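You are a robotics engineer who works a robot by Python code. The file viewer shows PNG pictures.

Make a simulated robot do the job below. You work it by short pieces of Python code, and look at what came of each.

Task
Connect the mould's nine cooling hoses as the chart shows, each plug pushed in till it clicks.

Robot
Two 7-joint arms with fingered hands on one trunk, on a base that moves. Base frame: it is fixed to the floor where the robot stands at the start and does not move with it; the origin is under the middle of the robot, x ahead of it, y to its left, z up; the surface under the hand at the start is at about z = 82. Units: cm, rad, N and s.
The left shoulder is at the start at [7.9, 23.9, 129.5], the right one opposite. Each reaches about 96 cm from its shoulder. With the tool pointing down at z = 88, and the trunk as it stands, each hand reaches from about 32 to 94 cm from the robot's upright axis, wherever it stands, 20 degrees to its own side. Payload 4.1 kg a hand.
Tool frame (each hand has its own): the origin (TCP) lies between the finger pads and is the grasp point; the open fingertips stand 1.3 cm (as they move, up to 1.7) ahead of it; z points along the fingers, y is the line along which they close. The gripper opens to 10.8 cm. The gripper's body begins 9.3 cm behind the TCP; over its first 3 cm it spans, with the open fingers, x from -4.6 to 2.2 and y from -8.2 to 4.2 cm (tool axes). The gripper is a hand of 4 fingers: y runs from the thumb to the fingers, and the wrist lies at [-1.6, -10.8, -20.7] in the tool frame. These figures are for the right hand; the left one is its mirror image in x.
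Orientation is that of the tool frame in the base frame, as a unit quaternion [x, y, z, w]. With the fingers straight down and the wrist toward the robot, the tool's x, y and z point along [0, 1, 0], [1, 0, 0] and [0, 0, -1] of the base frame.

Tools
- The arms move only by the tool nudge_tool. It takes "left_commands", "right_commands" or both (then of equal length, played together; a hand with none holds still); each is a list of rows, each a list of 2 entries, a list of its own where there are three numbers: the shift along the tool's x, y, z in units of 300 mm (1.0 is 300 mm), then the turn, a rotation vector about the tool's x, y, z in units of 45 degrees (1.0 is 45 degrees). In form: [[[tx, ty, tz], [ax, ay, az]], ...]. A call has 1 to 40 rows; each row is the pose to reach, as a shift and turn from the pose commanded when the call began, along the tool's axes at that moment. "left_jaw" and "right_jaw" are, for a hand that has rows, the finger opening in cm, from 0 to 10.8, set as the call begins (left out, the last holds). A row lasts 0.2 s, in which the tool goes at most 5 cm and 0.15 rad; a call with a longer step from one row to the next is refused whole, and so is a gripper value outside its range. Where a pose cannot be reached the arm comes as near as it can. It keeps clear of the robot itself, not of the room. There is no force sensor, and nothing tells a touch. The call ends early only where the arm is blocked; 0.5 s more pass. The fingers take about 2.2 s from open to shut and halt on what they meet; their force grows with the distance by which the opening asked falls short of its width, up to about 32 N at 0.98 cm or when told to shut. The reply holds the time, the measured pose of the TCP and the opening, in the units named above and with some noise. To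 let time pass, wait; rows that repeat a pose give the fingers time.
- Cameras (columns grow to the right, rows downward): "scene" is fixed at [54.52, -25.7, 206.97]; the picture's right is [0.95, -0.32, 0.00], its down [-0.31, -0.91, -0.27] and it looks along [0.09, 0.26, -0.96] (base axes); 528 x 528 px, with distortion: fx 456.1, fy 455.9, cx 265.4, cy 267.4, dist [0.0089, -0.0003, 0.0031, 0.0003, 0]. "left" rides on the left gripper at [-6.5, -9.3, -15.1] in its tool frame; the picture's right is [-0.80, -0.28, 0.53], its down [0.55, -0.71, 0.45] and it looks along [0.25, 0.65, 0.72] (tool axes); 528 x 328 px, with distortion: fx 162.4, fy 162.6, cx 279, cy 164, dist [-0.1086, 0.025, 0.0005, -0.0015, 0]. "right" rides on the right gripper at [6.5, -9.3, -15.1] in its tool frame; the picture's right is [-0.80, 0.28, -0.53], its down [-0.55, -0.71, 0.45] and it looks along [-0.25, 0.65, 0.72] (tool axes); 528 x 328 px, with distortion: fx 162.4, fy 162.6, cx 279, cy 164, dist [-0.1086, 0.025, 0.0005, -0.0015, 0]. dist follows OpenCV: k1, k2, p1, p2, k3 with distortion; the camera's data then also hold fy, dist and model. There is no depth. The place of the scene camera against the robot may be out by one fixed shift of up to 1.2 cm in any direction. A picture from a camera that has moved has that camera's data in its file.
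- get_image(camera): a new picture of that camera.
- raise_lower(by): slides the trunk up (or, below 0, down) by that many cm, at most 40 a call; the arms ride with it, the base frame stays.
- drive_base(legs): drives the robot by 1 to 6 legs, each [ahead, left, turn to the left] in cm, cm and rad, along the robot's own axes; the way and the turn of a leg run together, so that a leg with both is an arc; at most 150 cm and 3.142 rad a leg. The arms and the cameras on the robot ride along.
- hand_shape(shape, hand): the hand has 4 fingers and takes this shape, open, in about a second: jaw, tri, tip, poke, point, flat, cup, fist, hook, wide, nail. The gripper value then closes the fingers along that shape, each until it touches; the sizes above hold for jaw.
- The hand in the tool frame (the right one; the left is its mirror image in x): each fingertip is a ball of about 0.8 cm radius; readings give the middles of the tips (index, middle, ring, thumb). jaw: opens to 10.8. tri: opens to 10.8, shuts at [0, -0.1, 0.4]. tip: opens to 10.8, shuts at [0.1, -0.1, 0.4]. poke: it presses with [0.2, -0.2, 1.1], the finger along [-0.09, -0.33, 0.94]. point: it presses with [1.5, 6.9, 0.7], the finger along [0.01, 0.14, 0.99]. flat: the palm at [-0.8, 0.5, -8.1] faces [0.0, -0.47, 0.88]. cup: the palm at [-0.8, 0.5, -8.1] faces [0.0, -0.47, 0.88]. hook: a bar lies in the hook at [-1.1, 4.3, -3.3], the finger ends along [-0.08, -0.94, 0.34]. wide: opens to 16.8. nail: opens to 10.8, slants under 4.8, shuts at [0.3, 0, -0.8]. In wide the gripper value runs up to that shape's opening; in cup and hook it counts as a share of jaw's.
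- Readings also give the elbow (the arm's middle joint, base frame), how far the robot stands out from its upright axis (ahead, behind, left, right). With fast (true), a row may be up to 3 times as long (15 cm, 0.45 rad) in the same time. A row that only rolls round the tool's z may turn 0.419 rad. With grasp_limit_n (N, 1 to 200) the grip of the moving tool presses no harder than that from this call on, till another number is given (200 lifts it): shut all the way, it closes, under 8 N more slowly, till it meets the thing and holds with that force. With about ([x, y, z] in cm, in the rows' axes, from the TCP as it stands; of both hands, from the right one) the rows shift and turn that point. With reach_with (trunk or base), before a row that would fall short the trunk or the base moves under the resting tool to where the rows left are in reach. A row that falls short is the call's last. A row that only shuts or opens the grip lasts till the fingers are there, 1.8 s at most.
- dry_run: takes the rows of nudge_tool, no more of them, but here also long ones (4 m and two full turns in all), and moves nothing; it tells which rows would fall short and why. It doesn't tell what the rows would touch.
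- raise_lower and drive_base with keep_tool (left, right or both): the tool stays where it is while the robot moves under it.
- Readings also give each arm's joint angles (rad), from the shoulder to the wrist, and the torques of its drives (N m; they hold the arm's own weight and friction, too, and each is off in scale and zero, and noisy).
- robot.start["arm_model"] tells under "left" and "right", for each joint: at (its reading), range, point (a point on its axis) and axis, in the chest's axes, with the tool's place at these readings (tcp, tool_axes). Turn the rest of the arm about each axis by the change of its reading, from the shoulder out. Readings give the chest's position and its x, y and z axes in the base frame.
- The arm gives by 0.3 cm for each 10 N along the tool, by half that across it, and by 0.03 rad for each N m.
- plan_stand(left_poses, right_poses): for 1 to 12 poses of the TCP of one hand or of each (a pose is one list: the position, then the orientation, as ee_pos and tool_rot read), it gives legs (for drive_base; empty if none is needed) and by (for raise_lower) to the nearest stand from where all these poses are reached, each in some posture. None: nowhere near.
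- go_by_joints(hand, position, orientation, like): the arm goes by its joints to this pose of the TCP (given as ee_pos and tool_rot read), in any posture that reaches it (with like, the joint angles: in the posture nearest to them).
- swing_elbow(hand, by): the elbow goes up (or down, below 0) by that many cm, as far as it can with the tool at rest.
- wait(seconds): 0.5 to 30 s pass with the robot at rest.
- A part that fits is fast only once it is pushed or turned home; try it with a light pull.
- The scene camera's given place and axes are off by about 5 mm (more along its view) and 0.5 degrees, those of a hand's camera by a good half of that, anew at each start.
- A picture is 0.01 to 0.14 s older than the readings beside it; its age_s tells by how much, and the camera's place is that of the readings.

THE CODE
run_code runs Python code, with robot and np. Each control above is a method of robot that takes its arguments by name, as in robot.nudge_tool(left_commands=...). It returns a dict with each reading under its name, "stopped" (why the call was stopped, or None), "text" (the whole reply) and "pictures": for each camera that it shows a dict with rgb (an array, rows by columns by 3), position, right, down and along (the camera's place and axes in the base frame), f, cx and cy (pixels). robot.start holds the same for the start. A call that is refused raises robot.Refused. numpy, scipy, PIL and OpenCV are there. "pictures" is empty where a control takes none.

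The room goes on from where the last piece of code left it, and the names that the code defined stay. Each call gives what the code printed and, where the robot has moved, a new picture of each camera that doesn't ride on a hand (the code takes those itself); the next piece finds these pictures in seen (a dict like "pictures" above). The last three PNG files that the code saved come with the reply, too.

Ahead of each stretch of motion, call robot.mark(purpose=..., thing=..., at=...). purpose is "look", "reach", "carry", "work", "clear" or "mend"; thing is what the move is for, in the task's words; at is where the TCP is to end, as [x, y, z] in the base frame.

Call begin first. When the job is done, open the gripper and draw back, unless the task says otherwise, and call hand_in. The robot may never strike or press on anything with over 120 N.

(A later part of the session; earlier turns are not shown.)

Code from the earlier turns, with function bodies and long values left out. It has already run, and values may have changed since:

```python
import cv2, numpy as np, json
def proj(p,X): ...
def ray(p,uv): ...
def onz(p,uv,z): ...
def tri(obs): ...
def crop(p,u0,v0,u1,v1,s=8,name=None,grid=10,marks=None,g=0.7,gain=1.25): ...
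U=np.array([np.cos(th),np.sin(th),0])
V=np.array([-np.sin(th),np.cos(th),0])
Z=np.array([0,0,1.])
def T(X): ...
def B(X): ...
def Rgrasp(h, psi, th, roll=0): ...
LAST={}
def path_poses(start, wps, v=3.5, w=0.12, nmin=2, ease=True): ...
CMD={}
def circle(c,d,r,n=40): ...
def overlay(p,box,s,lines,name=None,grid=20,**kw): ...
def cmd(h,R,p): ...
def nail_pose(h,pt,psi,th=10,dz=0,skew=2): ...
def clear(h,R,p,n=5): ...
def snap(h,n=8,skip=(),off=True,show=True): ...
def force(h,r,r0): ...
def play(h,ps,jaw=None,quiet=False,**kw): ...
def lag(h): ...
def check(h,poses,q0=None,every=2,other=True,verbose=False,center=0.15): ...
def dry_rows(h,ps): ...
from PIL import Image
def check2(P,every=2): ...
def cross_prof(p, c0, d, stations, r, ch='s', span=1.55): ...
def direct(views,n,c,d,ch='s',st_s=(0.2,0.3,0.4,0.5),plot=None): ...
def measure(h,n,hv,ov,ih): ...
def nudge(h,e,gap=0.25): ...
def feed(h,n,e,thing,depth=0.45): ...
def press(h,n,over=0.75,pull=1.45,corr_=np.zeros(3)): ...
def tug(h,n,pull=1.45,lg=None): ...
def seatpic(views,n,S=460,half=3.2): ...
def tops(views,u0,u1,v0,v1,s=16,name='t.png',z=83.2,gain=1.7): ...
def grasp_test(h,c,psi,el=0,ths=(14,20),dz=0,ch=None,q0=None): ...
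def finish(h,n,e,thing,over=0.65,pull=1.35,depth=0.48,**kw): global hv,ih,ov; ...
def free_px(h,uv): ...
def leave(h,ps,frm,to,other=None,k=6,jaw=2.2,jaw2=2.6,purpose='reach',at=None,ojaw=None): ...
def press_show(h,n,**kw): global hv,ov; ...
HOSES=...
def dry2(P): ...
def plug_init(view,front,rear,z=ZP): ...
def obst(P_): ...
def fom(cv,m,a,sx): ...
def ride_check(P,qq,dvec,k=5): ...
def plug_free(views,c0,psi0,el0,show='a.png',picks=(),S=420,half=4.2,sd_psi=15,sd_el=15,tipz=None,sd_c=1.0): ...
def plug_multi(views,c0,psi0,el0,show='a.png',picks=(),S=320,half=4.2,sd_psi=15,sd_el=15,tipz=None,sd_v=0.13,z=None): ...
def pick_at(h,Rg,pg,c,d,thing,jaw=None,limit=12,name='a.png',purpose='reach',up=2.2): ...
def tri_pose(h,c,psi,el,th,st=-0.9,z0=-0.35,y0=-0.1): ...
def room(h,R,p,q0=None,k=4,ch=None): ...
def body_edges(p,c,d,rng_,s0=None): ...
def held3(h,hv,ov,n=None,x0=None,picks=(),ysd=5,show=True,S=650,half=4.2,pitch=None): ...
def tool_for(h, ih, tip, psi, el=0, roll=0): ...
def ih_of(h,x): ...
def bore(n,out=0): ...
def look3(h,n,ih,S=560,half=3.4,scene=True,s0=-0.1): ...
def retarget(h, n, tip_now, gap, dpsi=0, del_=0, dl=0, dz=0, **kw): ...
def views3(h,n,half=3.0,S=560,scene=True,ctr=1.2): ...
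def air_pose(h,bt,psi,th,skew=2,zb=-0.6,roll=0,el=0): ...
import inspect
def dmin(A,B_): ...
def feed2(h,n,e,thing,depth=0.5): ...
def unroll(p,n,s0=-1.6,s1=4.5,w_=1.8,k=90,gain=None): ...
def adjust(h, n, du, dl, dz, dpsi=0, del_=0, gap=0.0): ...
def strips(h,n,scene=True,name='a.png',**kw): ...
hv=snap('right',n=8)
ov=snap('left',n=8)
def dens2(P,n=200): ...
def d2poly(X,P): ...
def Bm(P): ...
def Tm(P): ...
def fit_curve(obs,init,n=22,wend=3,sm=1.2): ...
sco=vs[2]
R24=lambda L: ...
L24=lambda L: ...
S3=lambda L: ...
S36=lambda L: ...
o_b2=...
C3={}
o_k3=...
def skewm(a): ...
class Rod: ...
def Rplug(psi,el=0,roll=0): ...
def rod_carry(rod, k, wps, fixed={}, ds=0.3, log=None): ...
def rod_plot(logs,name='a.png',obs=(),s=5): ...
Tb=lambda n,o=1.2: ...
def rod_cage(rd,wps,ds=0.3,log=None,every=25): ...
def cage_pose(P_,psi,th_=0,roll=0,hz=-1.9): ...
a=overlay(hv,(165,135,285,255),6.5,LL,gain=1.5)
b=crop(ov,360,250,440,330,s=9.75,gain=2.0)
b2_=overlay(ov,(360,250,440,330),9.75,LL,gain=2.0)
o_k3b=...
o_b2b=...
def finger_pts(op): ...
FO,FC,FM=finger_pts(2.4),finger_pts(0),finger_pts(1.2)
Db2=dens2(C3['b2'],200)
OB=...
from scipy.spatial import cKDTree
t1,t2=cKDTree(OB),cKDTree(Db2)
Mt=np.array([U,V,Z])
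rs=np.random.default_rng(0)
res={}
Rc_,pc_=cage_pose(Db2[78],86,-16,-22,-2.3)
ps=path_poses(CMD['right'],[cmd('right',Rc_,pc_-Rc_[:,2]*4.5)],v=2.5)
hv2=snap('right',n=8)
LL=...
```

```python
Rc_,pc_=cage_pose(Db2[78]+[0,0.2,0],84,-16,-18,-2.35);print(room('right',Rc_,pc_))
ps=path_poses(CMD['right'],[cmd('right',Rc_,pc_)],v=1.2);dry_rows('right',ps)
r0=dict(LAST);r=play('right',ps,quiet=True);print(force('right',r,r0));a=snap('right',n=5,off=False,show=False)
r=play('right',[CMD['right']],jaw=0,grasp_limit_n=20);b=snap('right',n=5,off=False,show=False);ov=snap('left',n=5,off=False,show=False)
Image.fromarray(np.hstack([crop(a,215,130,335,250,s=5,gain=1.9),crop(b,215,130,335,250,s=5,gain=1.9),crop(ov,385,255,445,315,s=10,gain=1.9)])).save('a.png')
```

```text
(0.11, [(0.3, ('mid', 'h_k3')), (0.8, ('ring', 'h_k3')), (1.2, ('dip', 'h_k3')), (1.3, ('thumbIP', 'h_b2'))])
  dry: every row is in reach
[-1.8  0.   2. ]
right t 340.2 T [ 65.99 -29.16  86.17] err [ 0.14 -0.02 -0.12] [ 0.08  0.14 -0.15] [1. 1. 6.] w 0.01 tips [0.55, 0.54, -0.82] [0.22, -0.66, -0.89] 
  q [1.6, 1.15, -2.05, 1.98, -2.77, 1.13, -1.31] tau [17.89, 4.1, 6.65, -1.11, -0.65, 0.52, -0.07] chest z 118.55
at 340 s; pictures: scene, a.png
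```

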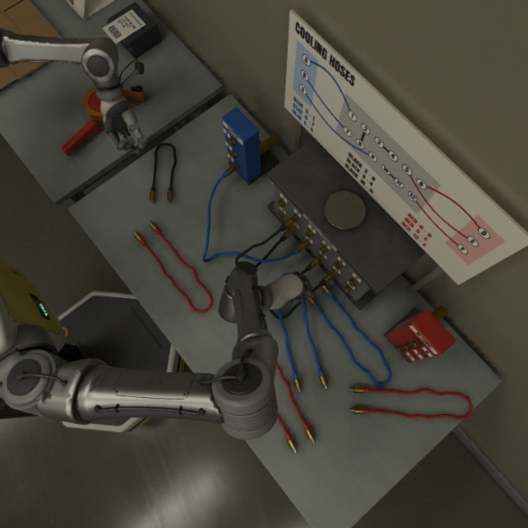

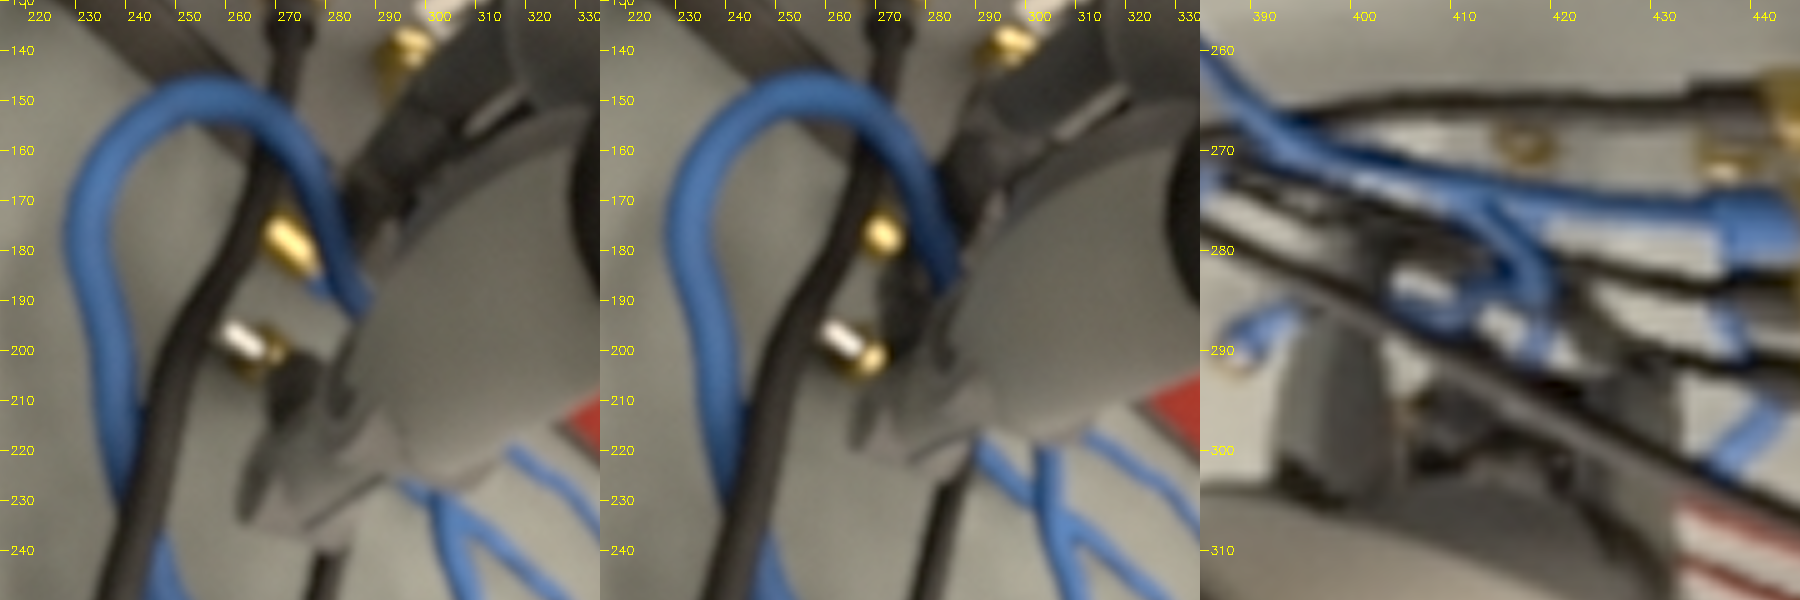

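```python
HOSES.pop('b2')
W=[cage_pose((65.3,-27.6,93),84,-12,-12),cage_pose((64.3,-20,98.5),82,-5,-8),cage_pose((63,-8,105.5),78,5,-8),cage_pose((62,2,113),75,10,-10)]
ps=path_poses(CMD['right'],W,v=2.2);q=check('right',ps);dry_rows('right',ps)
robot.mark(purpose='carry',thing='second blue hose, out of the 10-11 loop',at=cage_pose((39,-0.5,87.5),80,5,20)[1].round(1).tolist())
r0=dict(LAST);r=play('right',ps)
hv=snap('right',n=3,off=False,show=False);ov=snap('left',n=3,off=False,show=False);sc=snap('scene',n=3)
Image.fromarray(np.vstack([crop(hv,0,0,528,328,s=2,grid=40,gain=1.6),crop(ov,0,0,528,328,s=2,grid=40,gain=1.6)])).save('a.png')
crop(sc,160,130,400,410,s=3.6,name='b.png',grid=20)
```

```text
rows 21 margin 0.14 ik err 0.0 q end [1.96, 0.9, -1.57, 1.94, -1.98, 1.33, -1.28]
   [(0.8, ('mid', 'h_k3'), 0), (1.3, ('dip', 'h_k3'), 0), (1.5, ('ring', 'h_k3'), 0), (1.5, ('thumbIP', 'h_k3'), 0), (2.1, ('pip', 'h_k3'), 0), (2.2, ('thenar', 'h_k3'), 0), (3.9, ('wrist', 'h_k3'), 0)]
  dry: every row is in reach
right t 345.8 T [ 62.42   2.08 111.22] err [0.16 0.02 0.12] [-0.03  0.06  0.08] [-3. -1.  2.] w 0.01 tips [0.42, 0.31, -0.79] [0.27, -0.58, -1.08] 
  q [2.11, 0.89, -1.74, 1.96, -1.93, 1.22, -1.21] tau [18.06, 4.77, 7.65, -5.16, -0.57, -0.09, -0.11] chest z 118.54
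at 346 s; pictures: scene, a.png, b.png
```

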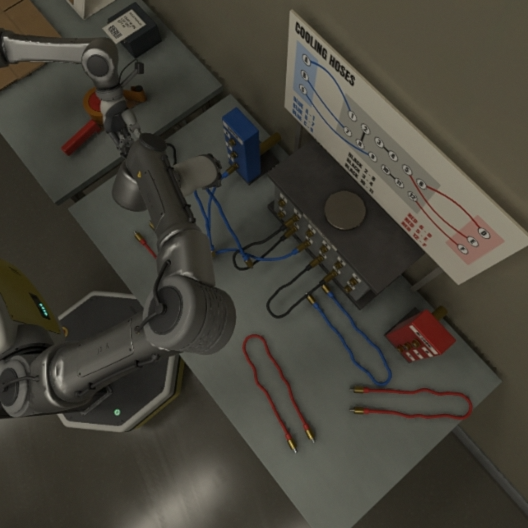

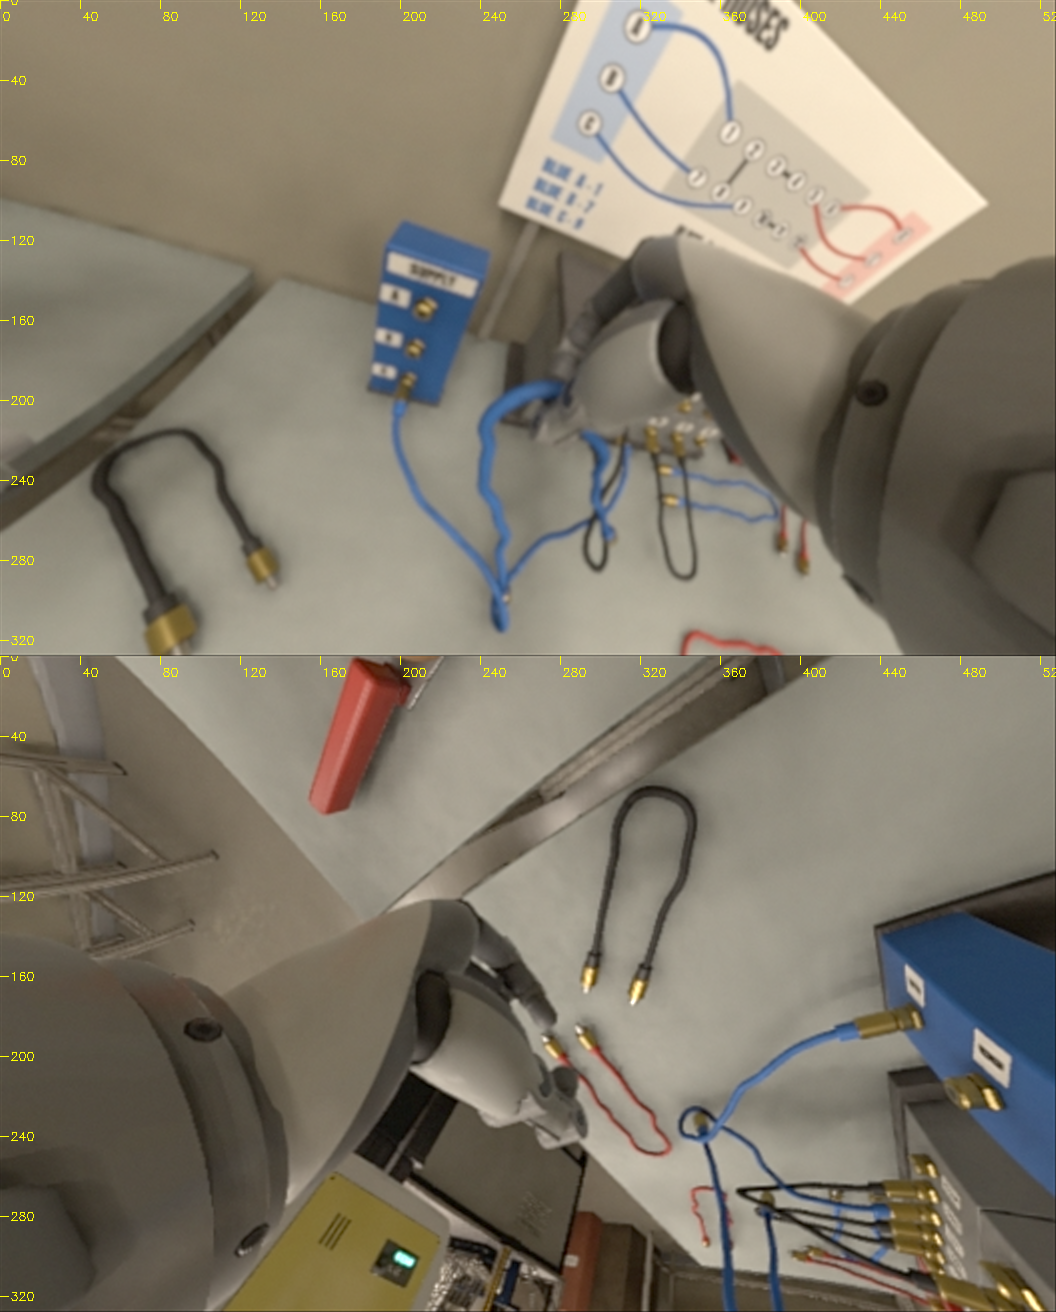

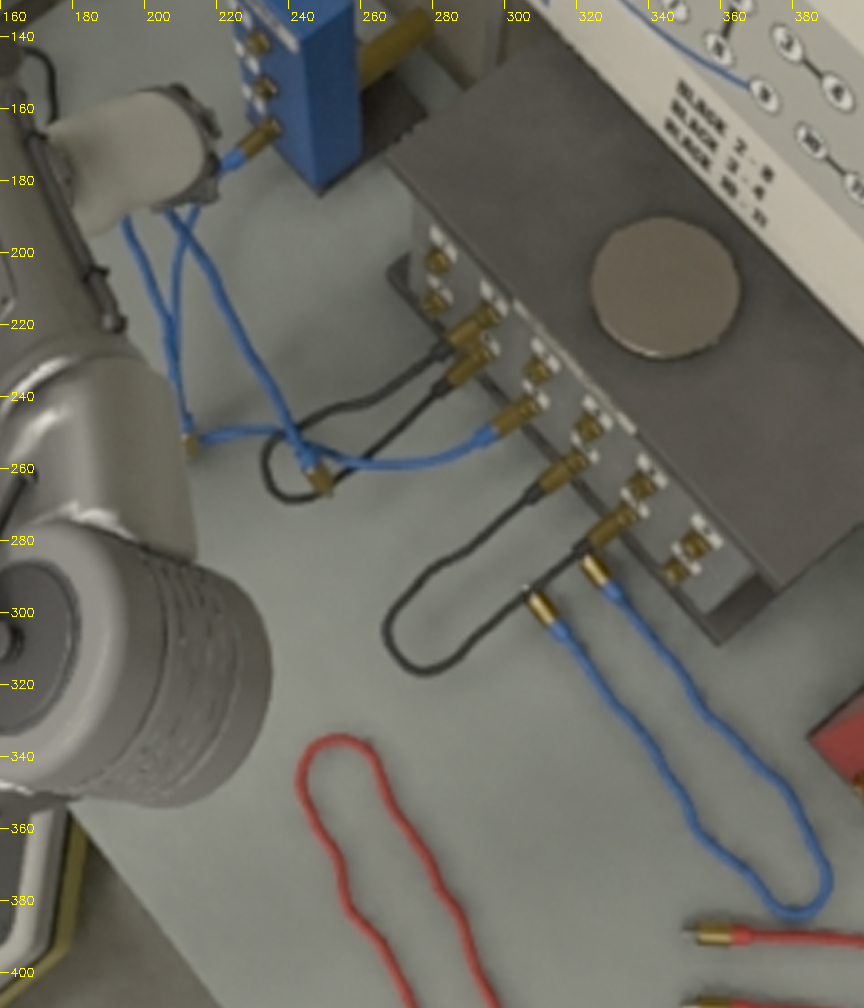

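```python
W=[cage_pose((61,0,121),75,10,-12),cage_pose((63,-0.5,126),75,10,-14),cage_pose((67,0,126.5),75,10,-14)]
ps=path_poses(CMD['right'],W,v=1.8);q=check('right',ps)
r=play('right',ps)
hv=snap('right',n=1,off=False,show=False);ov=snap('left',n=1,off=False,show=False);sc=snap('scene',n=1)
Image.fromarray(np.vstack([crop(hv,0,0,528,328,s=2,grid=40,gain=1.6),crop(ov,0,0,528,328,s=2,grid=40,gain=1.6)])).save('a.png')
crop(sc,160,110,340,300,s=4,name='b.png',grid=20)
```

```text
rows 13 margin 0.56 ik err 0.0 q end [2.16, 0.97, -1.62, 1.69, -1.79, 1.26, -1.6]
   [(13.8, ('dip', 'supply'), 0), (14.0, ('mid', 'top'), 0), (14.4, ('ring', 'top'), 0), (14.5, ('pip', 'supply'), 0), (17.7, ('mcp', 'supply'), 0), (18.2, ('thumbIP', 'supply'), 0), (18.3, ('wrist', 'top'), 0)]
right t 348.9 T [ 67.39   0.22 124.66] err [-0.08  0.18  0.02] [-0.11  0.23 -0.01] [-6.  2.  3.] w 0.01 tips [0.42, 0.31, -0.79] [0.27, -0.58, -1.08] 
  q [2.22, 0.97, -1.7, 1.7, -1.76, 1.22, -1.58] tau [17.36, 3.31, 7.34, -5.99, -0.58, -0.34, -0.12] chest z 118.59
at 352 s; pictures: scene, a.png, b.png
```

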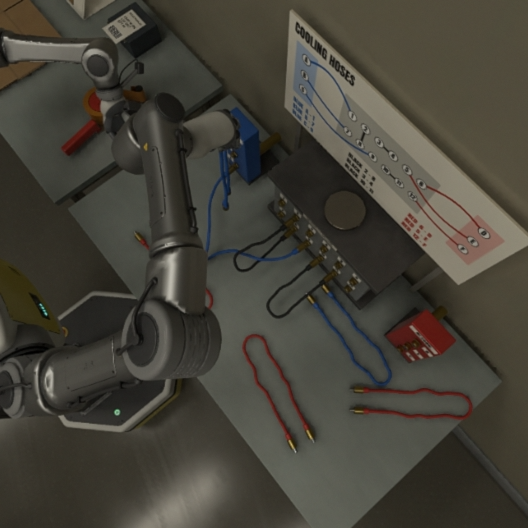

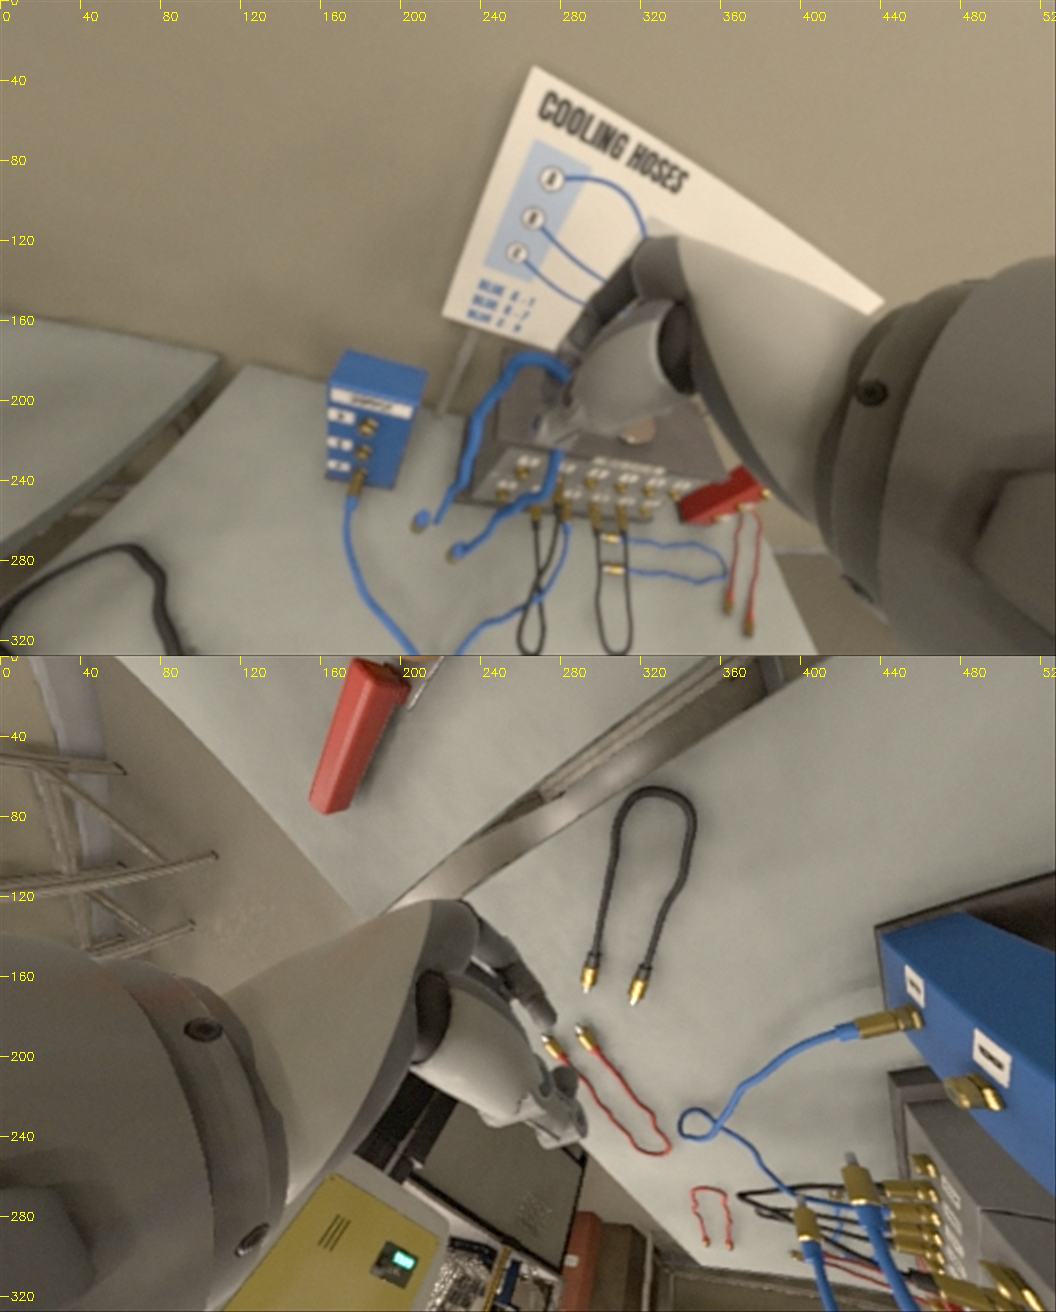

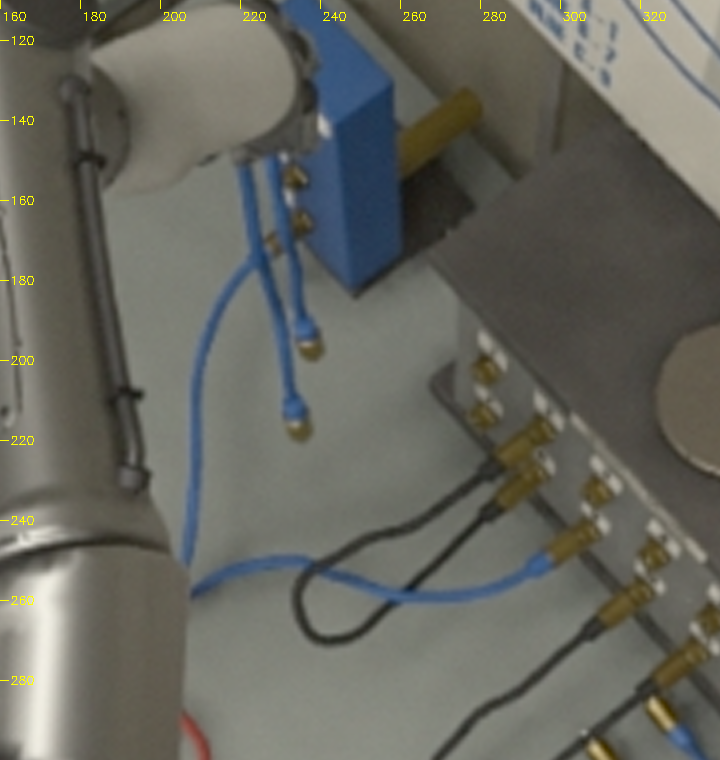

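```python
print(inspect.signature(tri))
def tri2(obs):
    A=np.zeros((3,3));b=np.zeros(3)
    for p,uv in obs:
        d=ray(p,np.array(uv,float)).ravel();d/=np.linalg.norm(d);M=np.eye(3)-np.outer(d,d);A+=M;b+=M@p['position']
    X=np.linalg.solve(A,b);return T(X).round(1),[np.round(proj(p,X)-uv,1).tolist() for p,uv in obs]
print(tri2([(sc,(237.5,197)),(ov,(429.5,264.5)),(hv,(210,263))]));print(tri2([(sc,(234.5,217)),(ov,(403,283.5)),(hv,(227.5,277.5))]))
ims=[crop(snap('scene',n=1),210,170,270,230,s=5) for i in range(4)];Image.fromarray(np.hstack(ims)).save('a.png')
```

```text
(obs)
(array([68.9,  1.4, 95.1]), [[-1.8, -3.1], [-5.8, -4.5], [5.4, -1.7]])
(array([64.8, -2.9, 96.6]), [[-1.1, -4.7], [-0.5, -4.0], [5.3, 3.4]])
at 356 s; pictures: a.png
```

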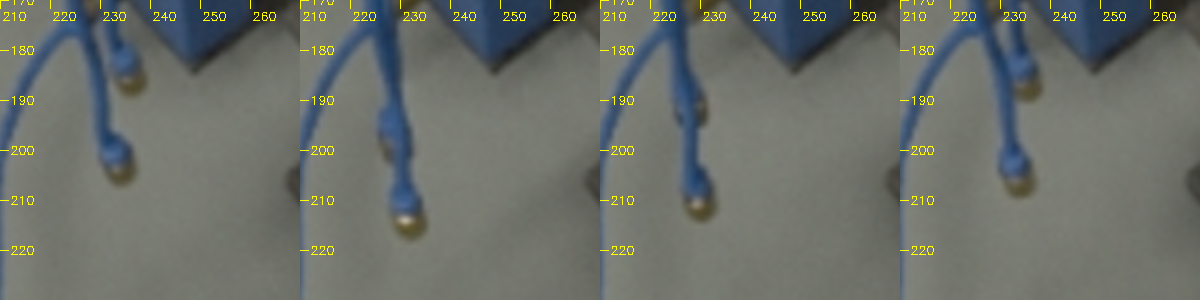

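```python
U0=70.0;V0=-0.7
W=[cage_pose((U0+0.3,V0,116.5),95,10,-8)]+[cage_pose((U0-32.6*np.sin(f),V0,82.7+32.4*np.cos(f)),ps_,5,rl) for f,ps_,rl in zip(np.radians([12,32,52,70,82]),(95,92,88,85,82),(-5,2,10,17,22))]
ps=path_poses(CMD['right'],W,v=2.4);q=check('right',ps);dry_rows('right',ps);print(T(ps[-1][1]))
```

```text
rows 27 margin 0.12 ik err 0.0 q end [1.58, 0.76, -1.77, 2.34, -2.09, 1.22, -0.93]
   [(2.7, ('dip', 'table'), 26), (2.7, ('mid', 'table'), 26), (3.1, ('ring', 'table'), 26), (4.1, ('pip', 'table'), 26), (4.7, ('thumbIP', 'table'), 26), (6.8, ('wrist', 'table'), 26), (7.4, ('mcp', 'h_b1'), 26)]
  dry: every row is in reach
[37.00396875 -0.63372698 85.43810088]
at 359 s; pictures: scene
```

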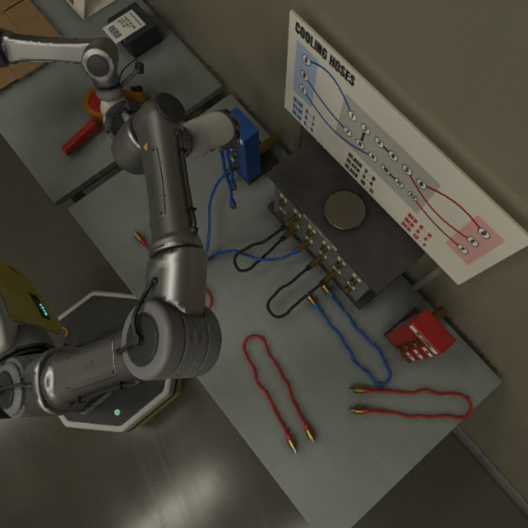

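```python
r=play('right',ps)
hv=snap('right',n=4,off=False,show=False);ov=snap('left',n=4,off=False,show=False);sc=snap('scene',n=4)
Image.fromarray(np.vstack([crop(hv,0,0,528,328,s=2,grid=40,gain=1.6),crop(ov,0,0,528,328,s=2,grid=40,gain=1.6)])).save('a.png')
crop(sc,130,130,330,330,s=4,name='b.png',grid=20)
```

```text
right t 368.0 T [36.91 -0.62 85.42] err [-0.13  0.07 -0.03] [-0.06 -0.04 -0.02] [-2. -0.  5.] w 0.01 tips [0.42, 0.31, -0.79] [0.27, -0.58, -1.08] 
  q [1.66, 0.73, -1.86, 2.35, -2.1, 1.15, -0.86] tau [16.15, 4.05, 6.16, 1.63, 0.21, 0.04, -0.12] chest z 118.54
at 368 s; pictures: scene, a.png, b.png
```

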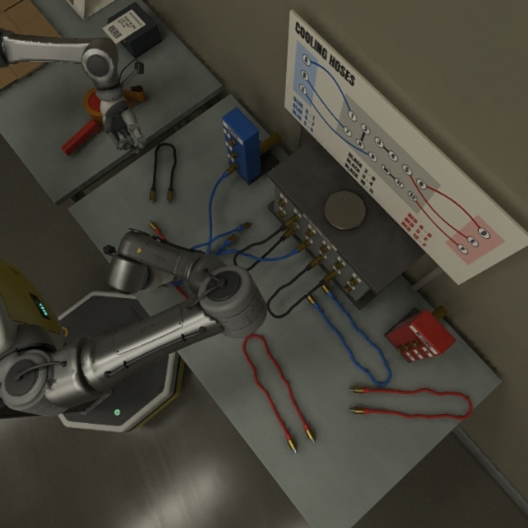

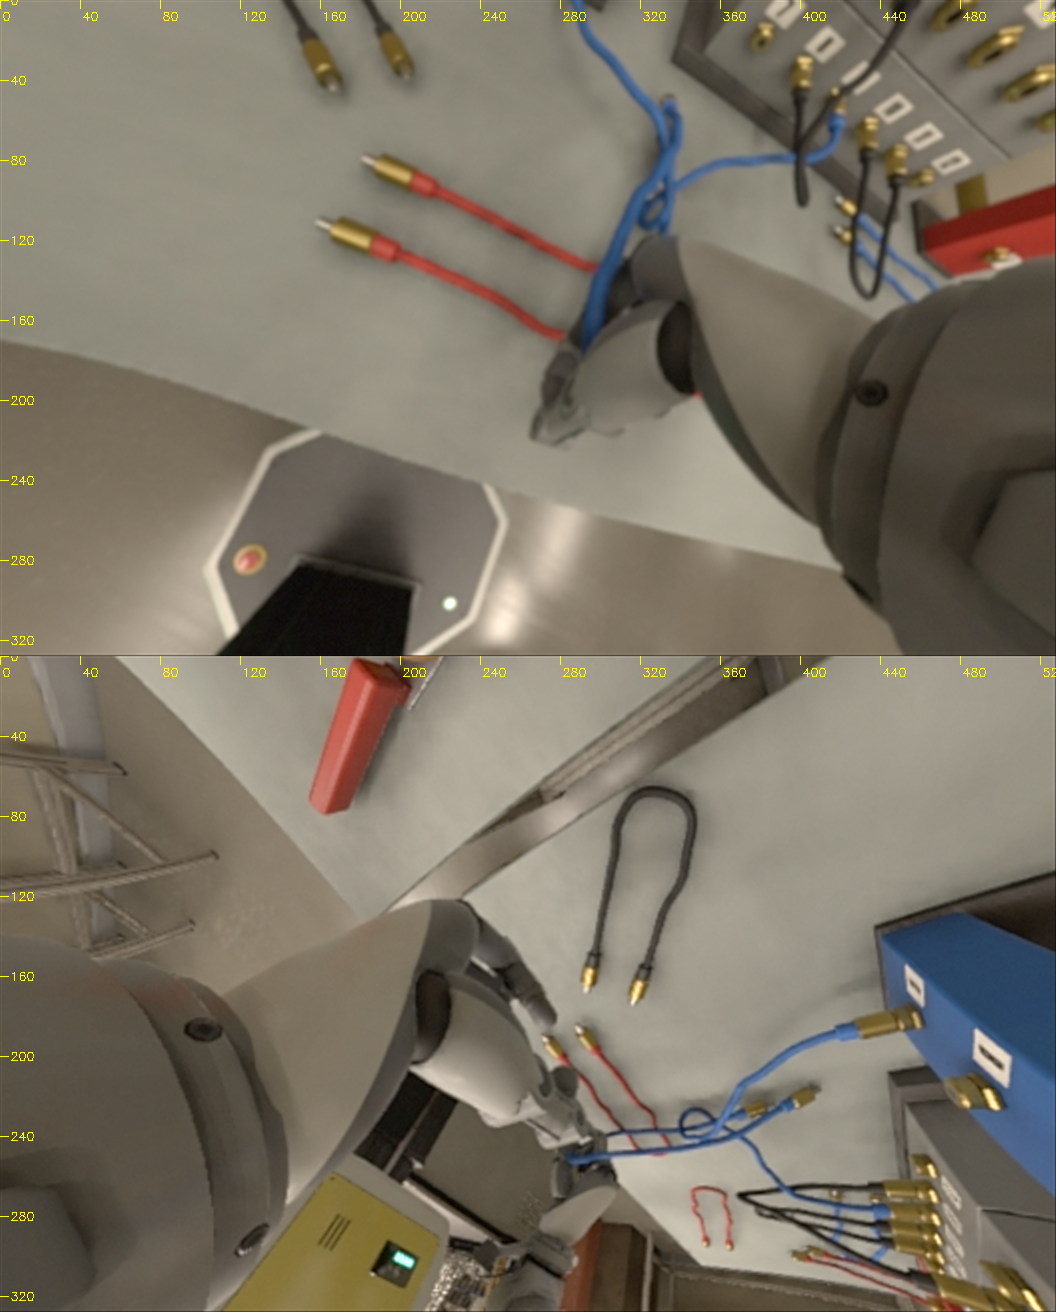

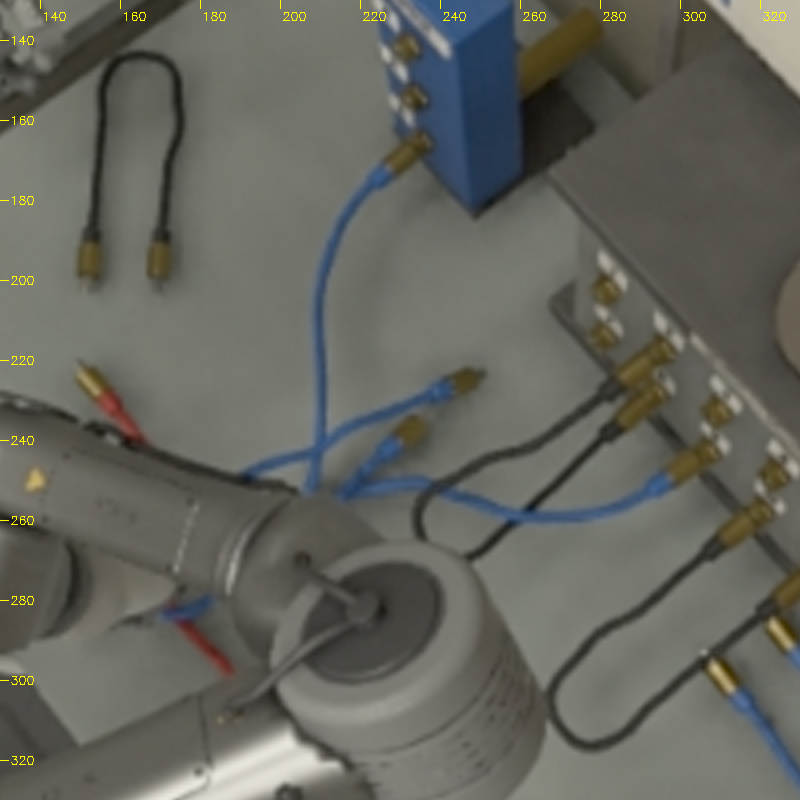

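```python
hv=snap('right',n=8,off=False,show=False);ov=snap('left',n=8,off=False,show=False);sc=snap('scene',n=8)
Image.fromarray(np.hstack([crop(sc,185,205,260,280,s=8,gain=1.9),crop(ov,320,195,420,270,s=8,gain=1.7),crop(hv,300,35,360,135,s=6,gain=1.8)])).save('a.png')
print(tri2([(sc,(246,225)),(ov,(401,221))]),tri2([(sc,(233,237.5)),(ov,(378,227))]))
```

```text
(array([67.6, -3.6, 83.8]), [[-0.3, 0.2], [0.6, 0.0]]) (array([62.3, -4.2, 84.1]), [[-0.4, 0.2], [0.6, 0.0]])
at 368 s; pictures: a.png
```

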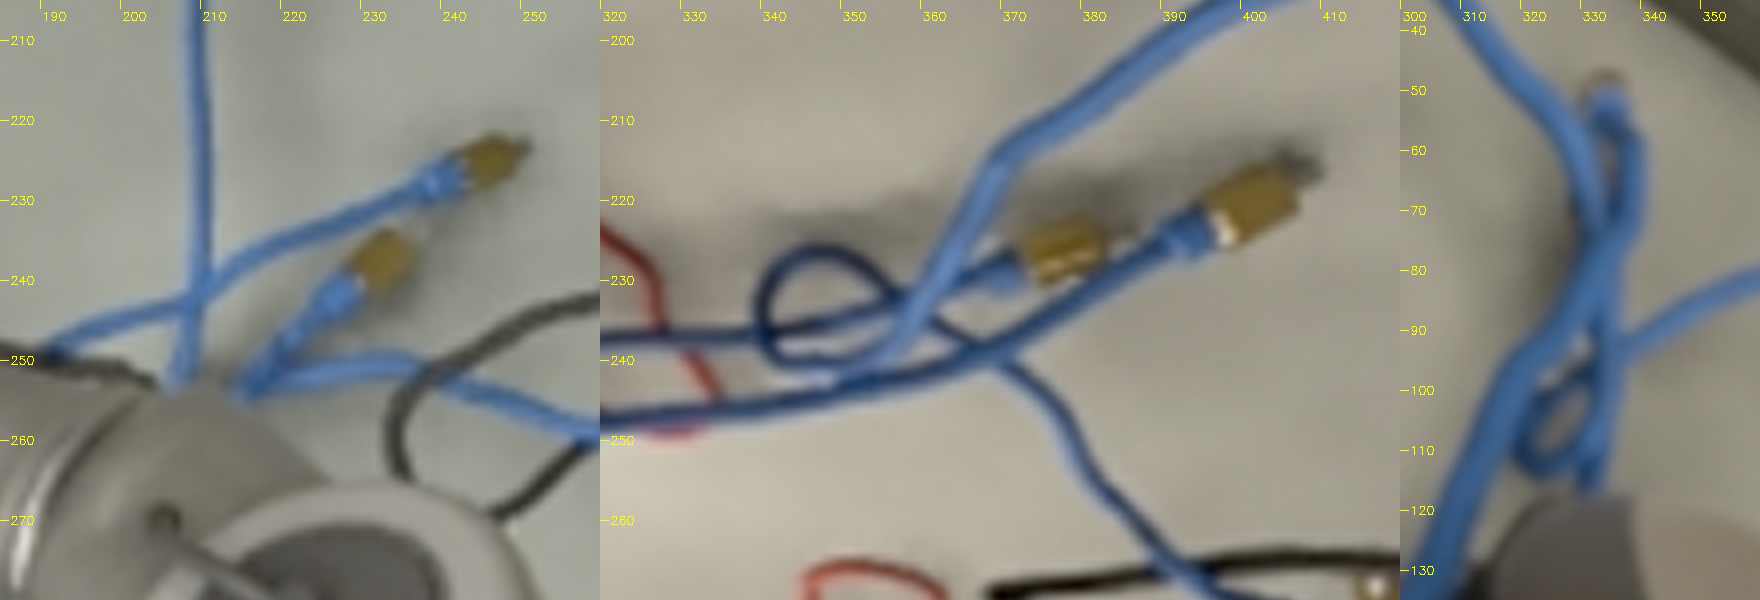

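```python
R_,p_=CMD['right']
Rg,pg=nail_pose('right',B([65.8,-2.9,0]),-20,10,dz=0.6)
ps=[(R_,p_)]*3+path_poses((R_,p_),[(R_,p_+Z*4+U*0.5),(Rgrasp('right',45,8,12),B([50,-1.5,97])),cmd('right',Rg,pg-Rg[:,2]*6.5)],v=3.0,w=0.14)
q=check('right',ps);dry_rows('right',ps);print(room('right',Rg,pg,q0=q))
```

```text
rows 21 margin 0.15 ik err 0.0 q end [1.73, 0.41, -1.93, 1.18, -1.39, 1.67, -0.13]
   [(2.7, ('dip', 'table'), 0), (2.7, ('mid', 'table'), 0), (3.1, ('ring', 'table'), 2), (3.3, ('cam', 'supply'), 20), (3.7, ('w6', 'supply'), 20), (4.1, ('pip', 'table'), 2), (4.7, ('thumbIP', 'table'), 0)]
  dry: every row is in reach
(0.39, [(1.0, ('w6', 'supply')), (2.1, ('cam', 'supply')), (2.7, ('ring', 'h_b1')), (3.8, ('mid', 'h_b1'))])
at 368 s; pictures: scene
```

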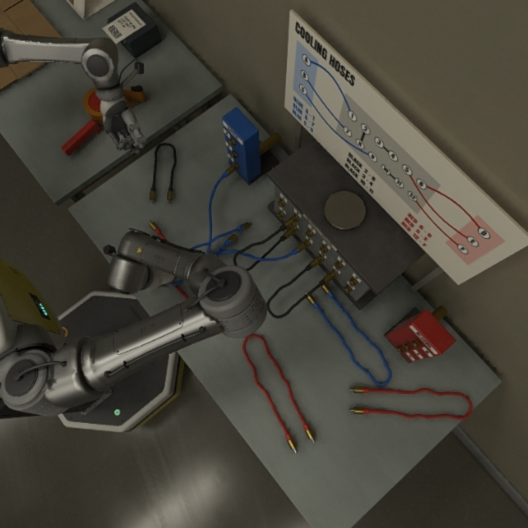

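```python
Rg,pg=nail_pose('right',B([65.8,-2.6,0]),-12,14,dz=0.6)
ps=[(R_,p_)]*3+path_poses((R_,p_),[(R_,p_+Z*4+U*0.5),(Rgrasp('right',45,8,12),B([50,-1.5,97])),cmd('right',Rg,pg-Rg[:,2]*6.0)],v=3.0,w=0.14)
q=check('right',ps)
r=leave('right',ps,'second blue hose','blue hose plug for B',k=6,jaw=2.6,at=pg)
hv=snap('right',n=8);ov=snap('left',n=8,off=False);sc=snap('scene',n=8)
Image.fromarray(np.hstack([crop(hv,180,130,330,280,s=4,gain=1.7),crop(ov,280,180,430,280,s=6,gain=1.7)])).save('a.png');tops([sc],30,80,-30,30,s=14,name='b.png')
```

```text
rows 20 margin 0.15 ik err 0.0 q end [1.74, 0.42, -1.92, 1.3, -1.52, 1.63, -0.1]
   [(2.7, ('dip', 'table'), 0), (2.7, ('mid', 'table'), 0), (3.1, ('ring', 'table'), 2), (4.1, ('pip', 'table'), 2), (4.7, ('ring', 'h_b1'), 19), (4.7, ('thumbIP', 'table'), 0), (4.8, ('mid', 'h_b1'), 19)]
right t 373.8 T [64.24 -2.4  89.29] err [0.11 0.13 0.12] [ 0.03 -0.12 -0.02] [-5. -5.  1.] w 2.54 tips [0.14, 2.1, -0.76] [0.05, -2.22, -0.83] 
  q [1.72, 0.44, -1.89, 1.32, -1.55, 1.66, -0.08] tau [21.76, 7.78, 6.76, -3.0, 0.06, 0.54, -0.2] chest z 118.64
  right edges 60 26 mad 0.13 corr [-0.01 -0.09  0.05] [-2.2 -0.3 -2.6] bias [ 0.45 -0.32]
  off [0.12 0.06 0.12] [-1.8 -3.6  2.3]
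  left edges 20 3 mad 0.04 corr [ 0.13  0.47 -0.05] [-1.5  3.   0.7] bias [ 0.17 -0.87]
at 374 s; pictures: scene, a.png, b.png
```

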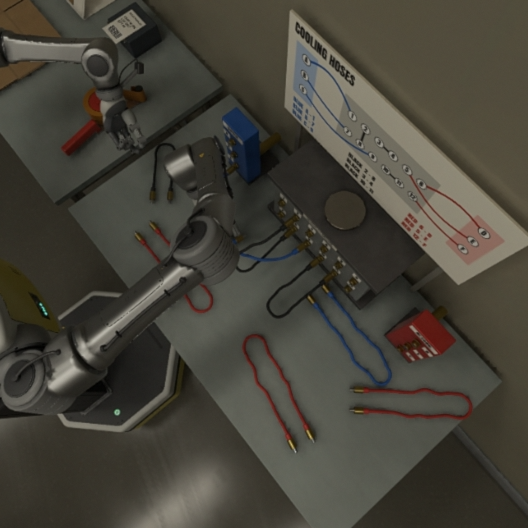

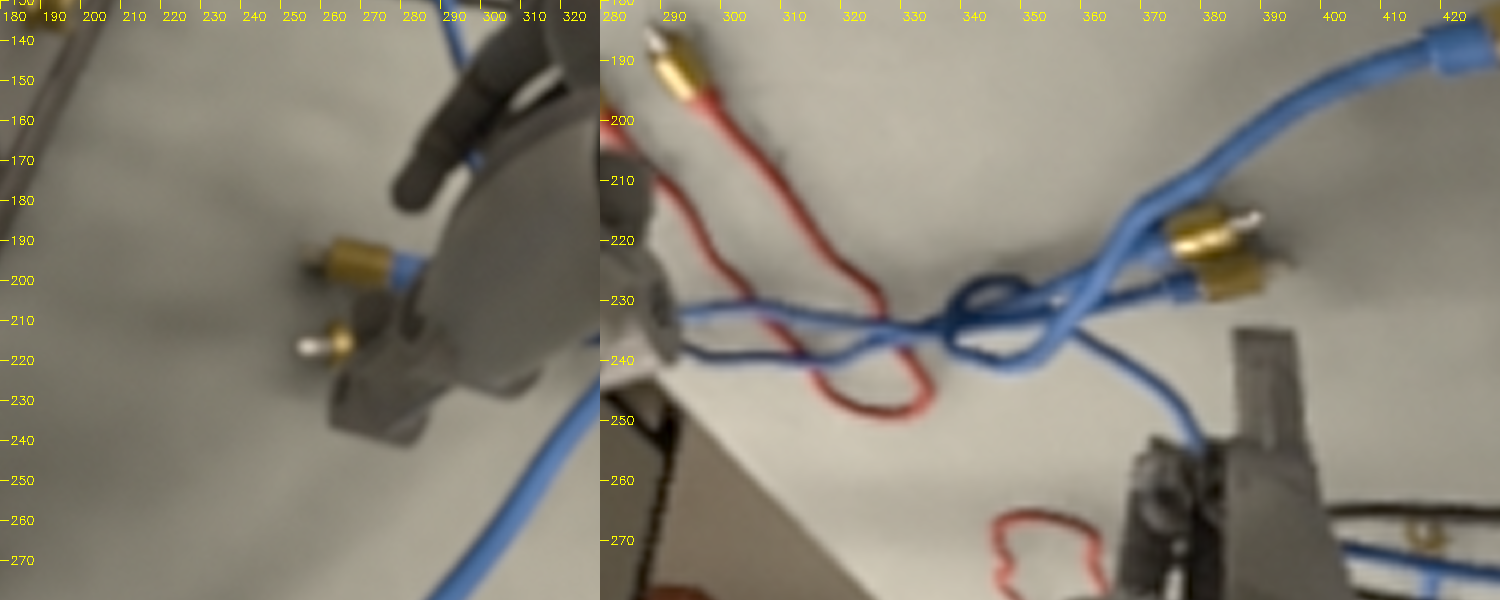

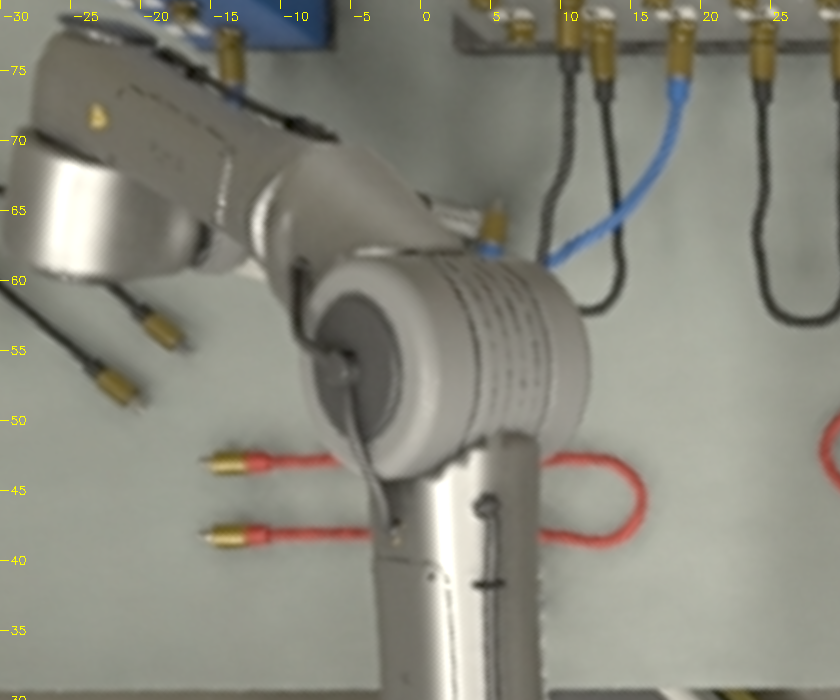

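```python
ov=snap('left',n=14,off=False,show=False)
Image.fromarray(np.vstack([crop(ov,280,205,405,255,s=12,gain=2.2,g=0.6)])).save('a.png')
for uv in [(293,232),(305,231),(325,234),(293,238),(314,240),(328,236),(360,231),(355,226),(376,228),(372,220)]: print(uv,T(onz(ov,np.array(uv,float),83.7)).round(1),T(onz(ov,np.array(uv,float),86)).round(1))
print(tri2([(hv,(269.5,195)),(ov,(385,226))]),tri2([(hv,(269,216)),(ov,(380,218))]))
crop(hv,0,0,528,328,s=2.6,gain=1.7,name='b.png',grid=40)
```

```text
(293, 232) [37.8 -2.5 83.7] [40.3  0.8 86. ]
(305, 231) [42.1 -2.6 83.7] [44.2  0.7 86. ]
(325, 234) [47.4 -5.2 83.7] [49.1 -1.7 86. ]
(293, 238) [35.9 -5.8 83.7] [38.5 -2.2 86. ]
(314, 240) [42.6 -7.9 83.7] [44.6 -4.1 86. ]
(328, 236) [47.9 -6.4 83.7] [49.5 -2.7 86. ]
(360, 231) [57.3 -5.6 83.7] [58.2 -2.  86. ]
(355, 226) [56.8 -3.1 83.7] [57.6  0.3 86. ]
(376, 228) [61.5 -5.1 83.7] [62.  -1.6 86. ]
(372, 220) [61.4 -1.6 83.7] [61.9  1.6 86. ]
(array([63.6, -5.4, 83.3]), [[-0.4, 0.0], [-0.2, 0.1]]) (array([63.2, -2.2, 83. ]), [[0.2, -0.0], [0.1, -0.0]])
at 374 s; pictures: a.png, b.png
```

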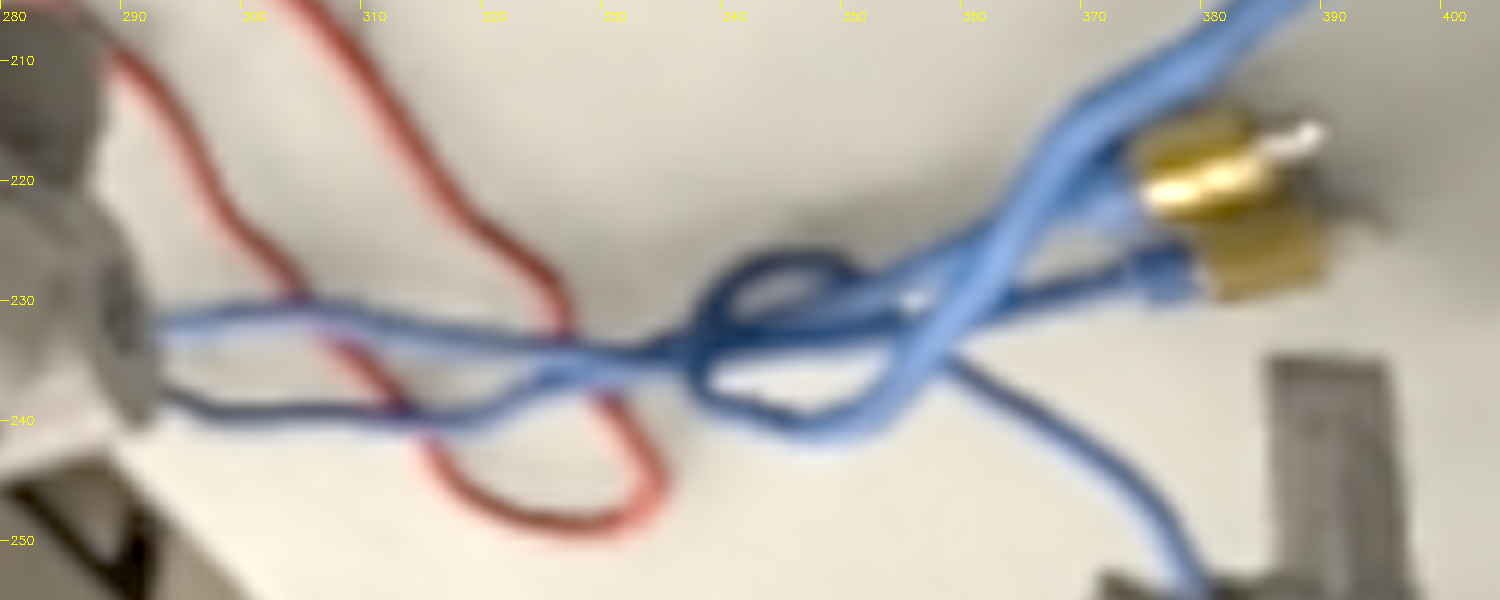

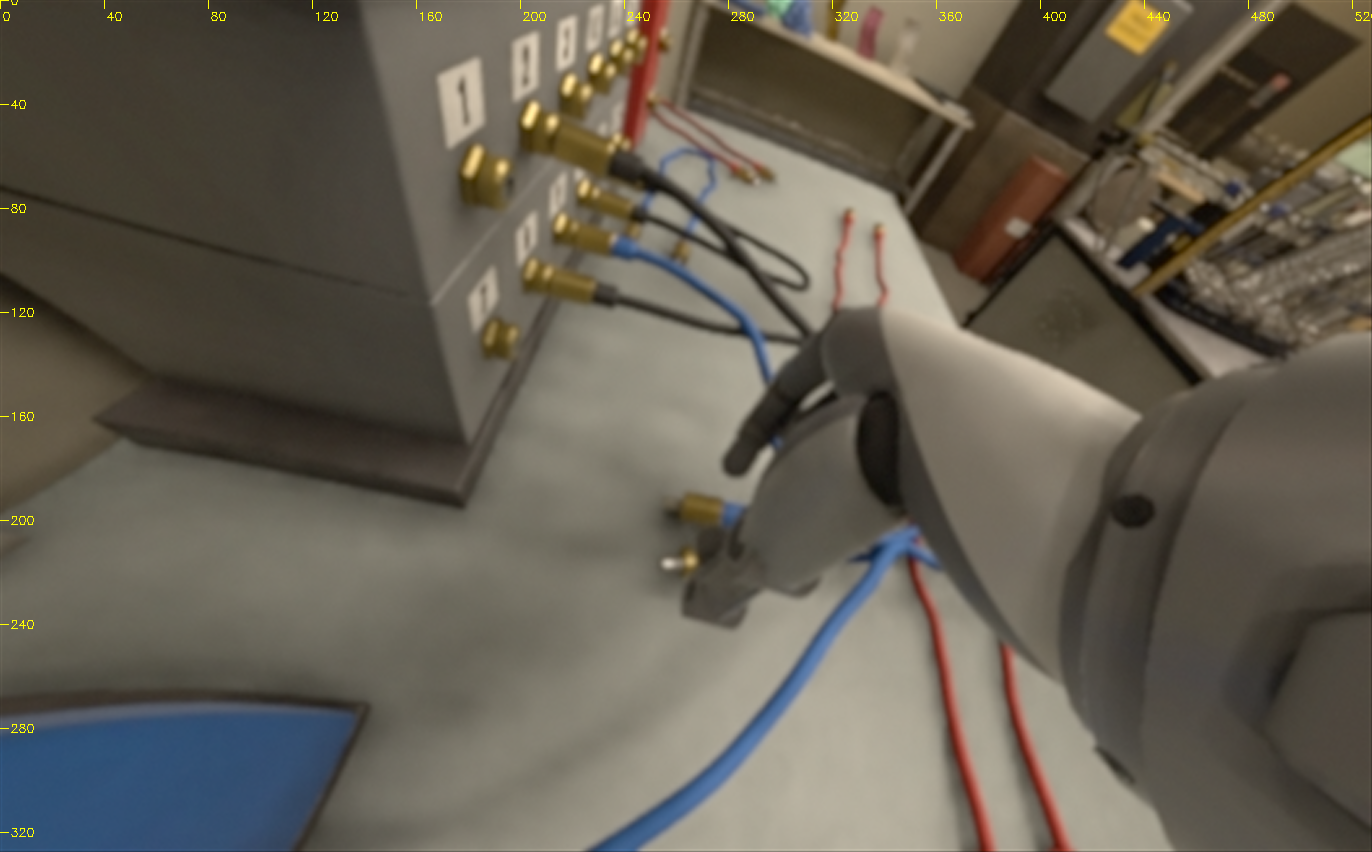

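```python
hv=snap('right',n=10,show=False);sc2=snap('scene',n=10)
pR=plug_multi([hv,ov,sc2],B([63.6,-5.4,83.4]),0,-12,tipz=82.78,S=420,show='a.png',sd_v=0.15)
pL=plug_multi([hv,ov],B([63.2,-2.1,83.3]),14,0,z=(83.32,0.06),S=420,show='b.png',sd_el=4,sd_v=0.15)
o9=[(ov,np.array([(352,228),(360,235),(368,241),(376,250),(380,256)])),(hv,np.array([(240,94),(258,100),(275,110),(288,122),(294,137),(299,168)])),(sc,np.array([(295,251),(280,258),(265,259),(245,255),(232,251),(220,252)]))]
leg9=fit_curve(o9,[T(bore(9,3)),(65,-17.6,89.5),(60.5,-11,88),(57.5,-7,85.5),(54.5,-4.8,83.2)],n=12,wend=1.5);print(leg9.round(1).tolist())
```

```text
off [0.12 0.06 0.12] [-1.8 -3.6  2.5]
plug [ 6.345e+01 -5.270e+00  8.336e+01 -7.010e+00 -1.346e+01  3.000e-02] [21, 15, 20] boot [61.57 -5.04 83.81] tip z 82.78 offs [-0.02  0.01 -0.04 -0.02 -0.07  0.02]
plug [ 6.305e+01 -2.400e+00  8.329e+01  1.744e+01 -4.140e+00  1.000e-02] [11, 16] boot [61.2  -2.98 83.43] tip z 83.11 offs [-0.04 -0.07 -0.    0.15]
len 26.1 cost 3.2
[[72.2, -19.8, 89.7], [69.9, -19.4, 90.0], [67.6, -18.8, 90.1], [65.6, -17.6, 90.2], [63.8, -16.1, 90.3], [62.4, -14.2, 89.8], [61.4, -12.3, 88.9], [60.4, -10.4, 87.9], [59.7, -8.5, 86.6], [58.4, -6.8, 85.6], [56.9, -5.5, 84.5], [55.3, -4.4, 83.0]]
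at 374 s; pictures: a.png, b.png
```

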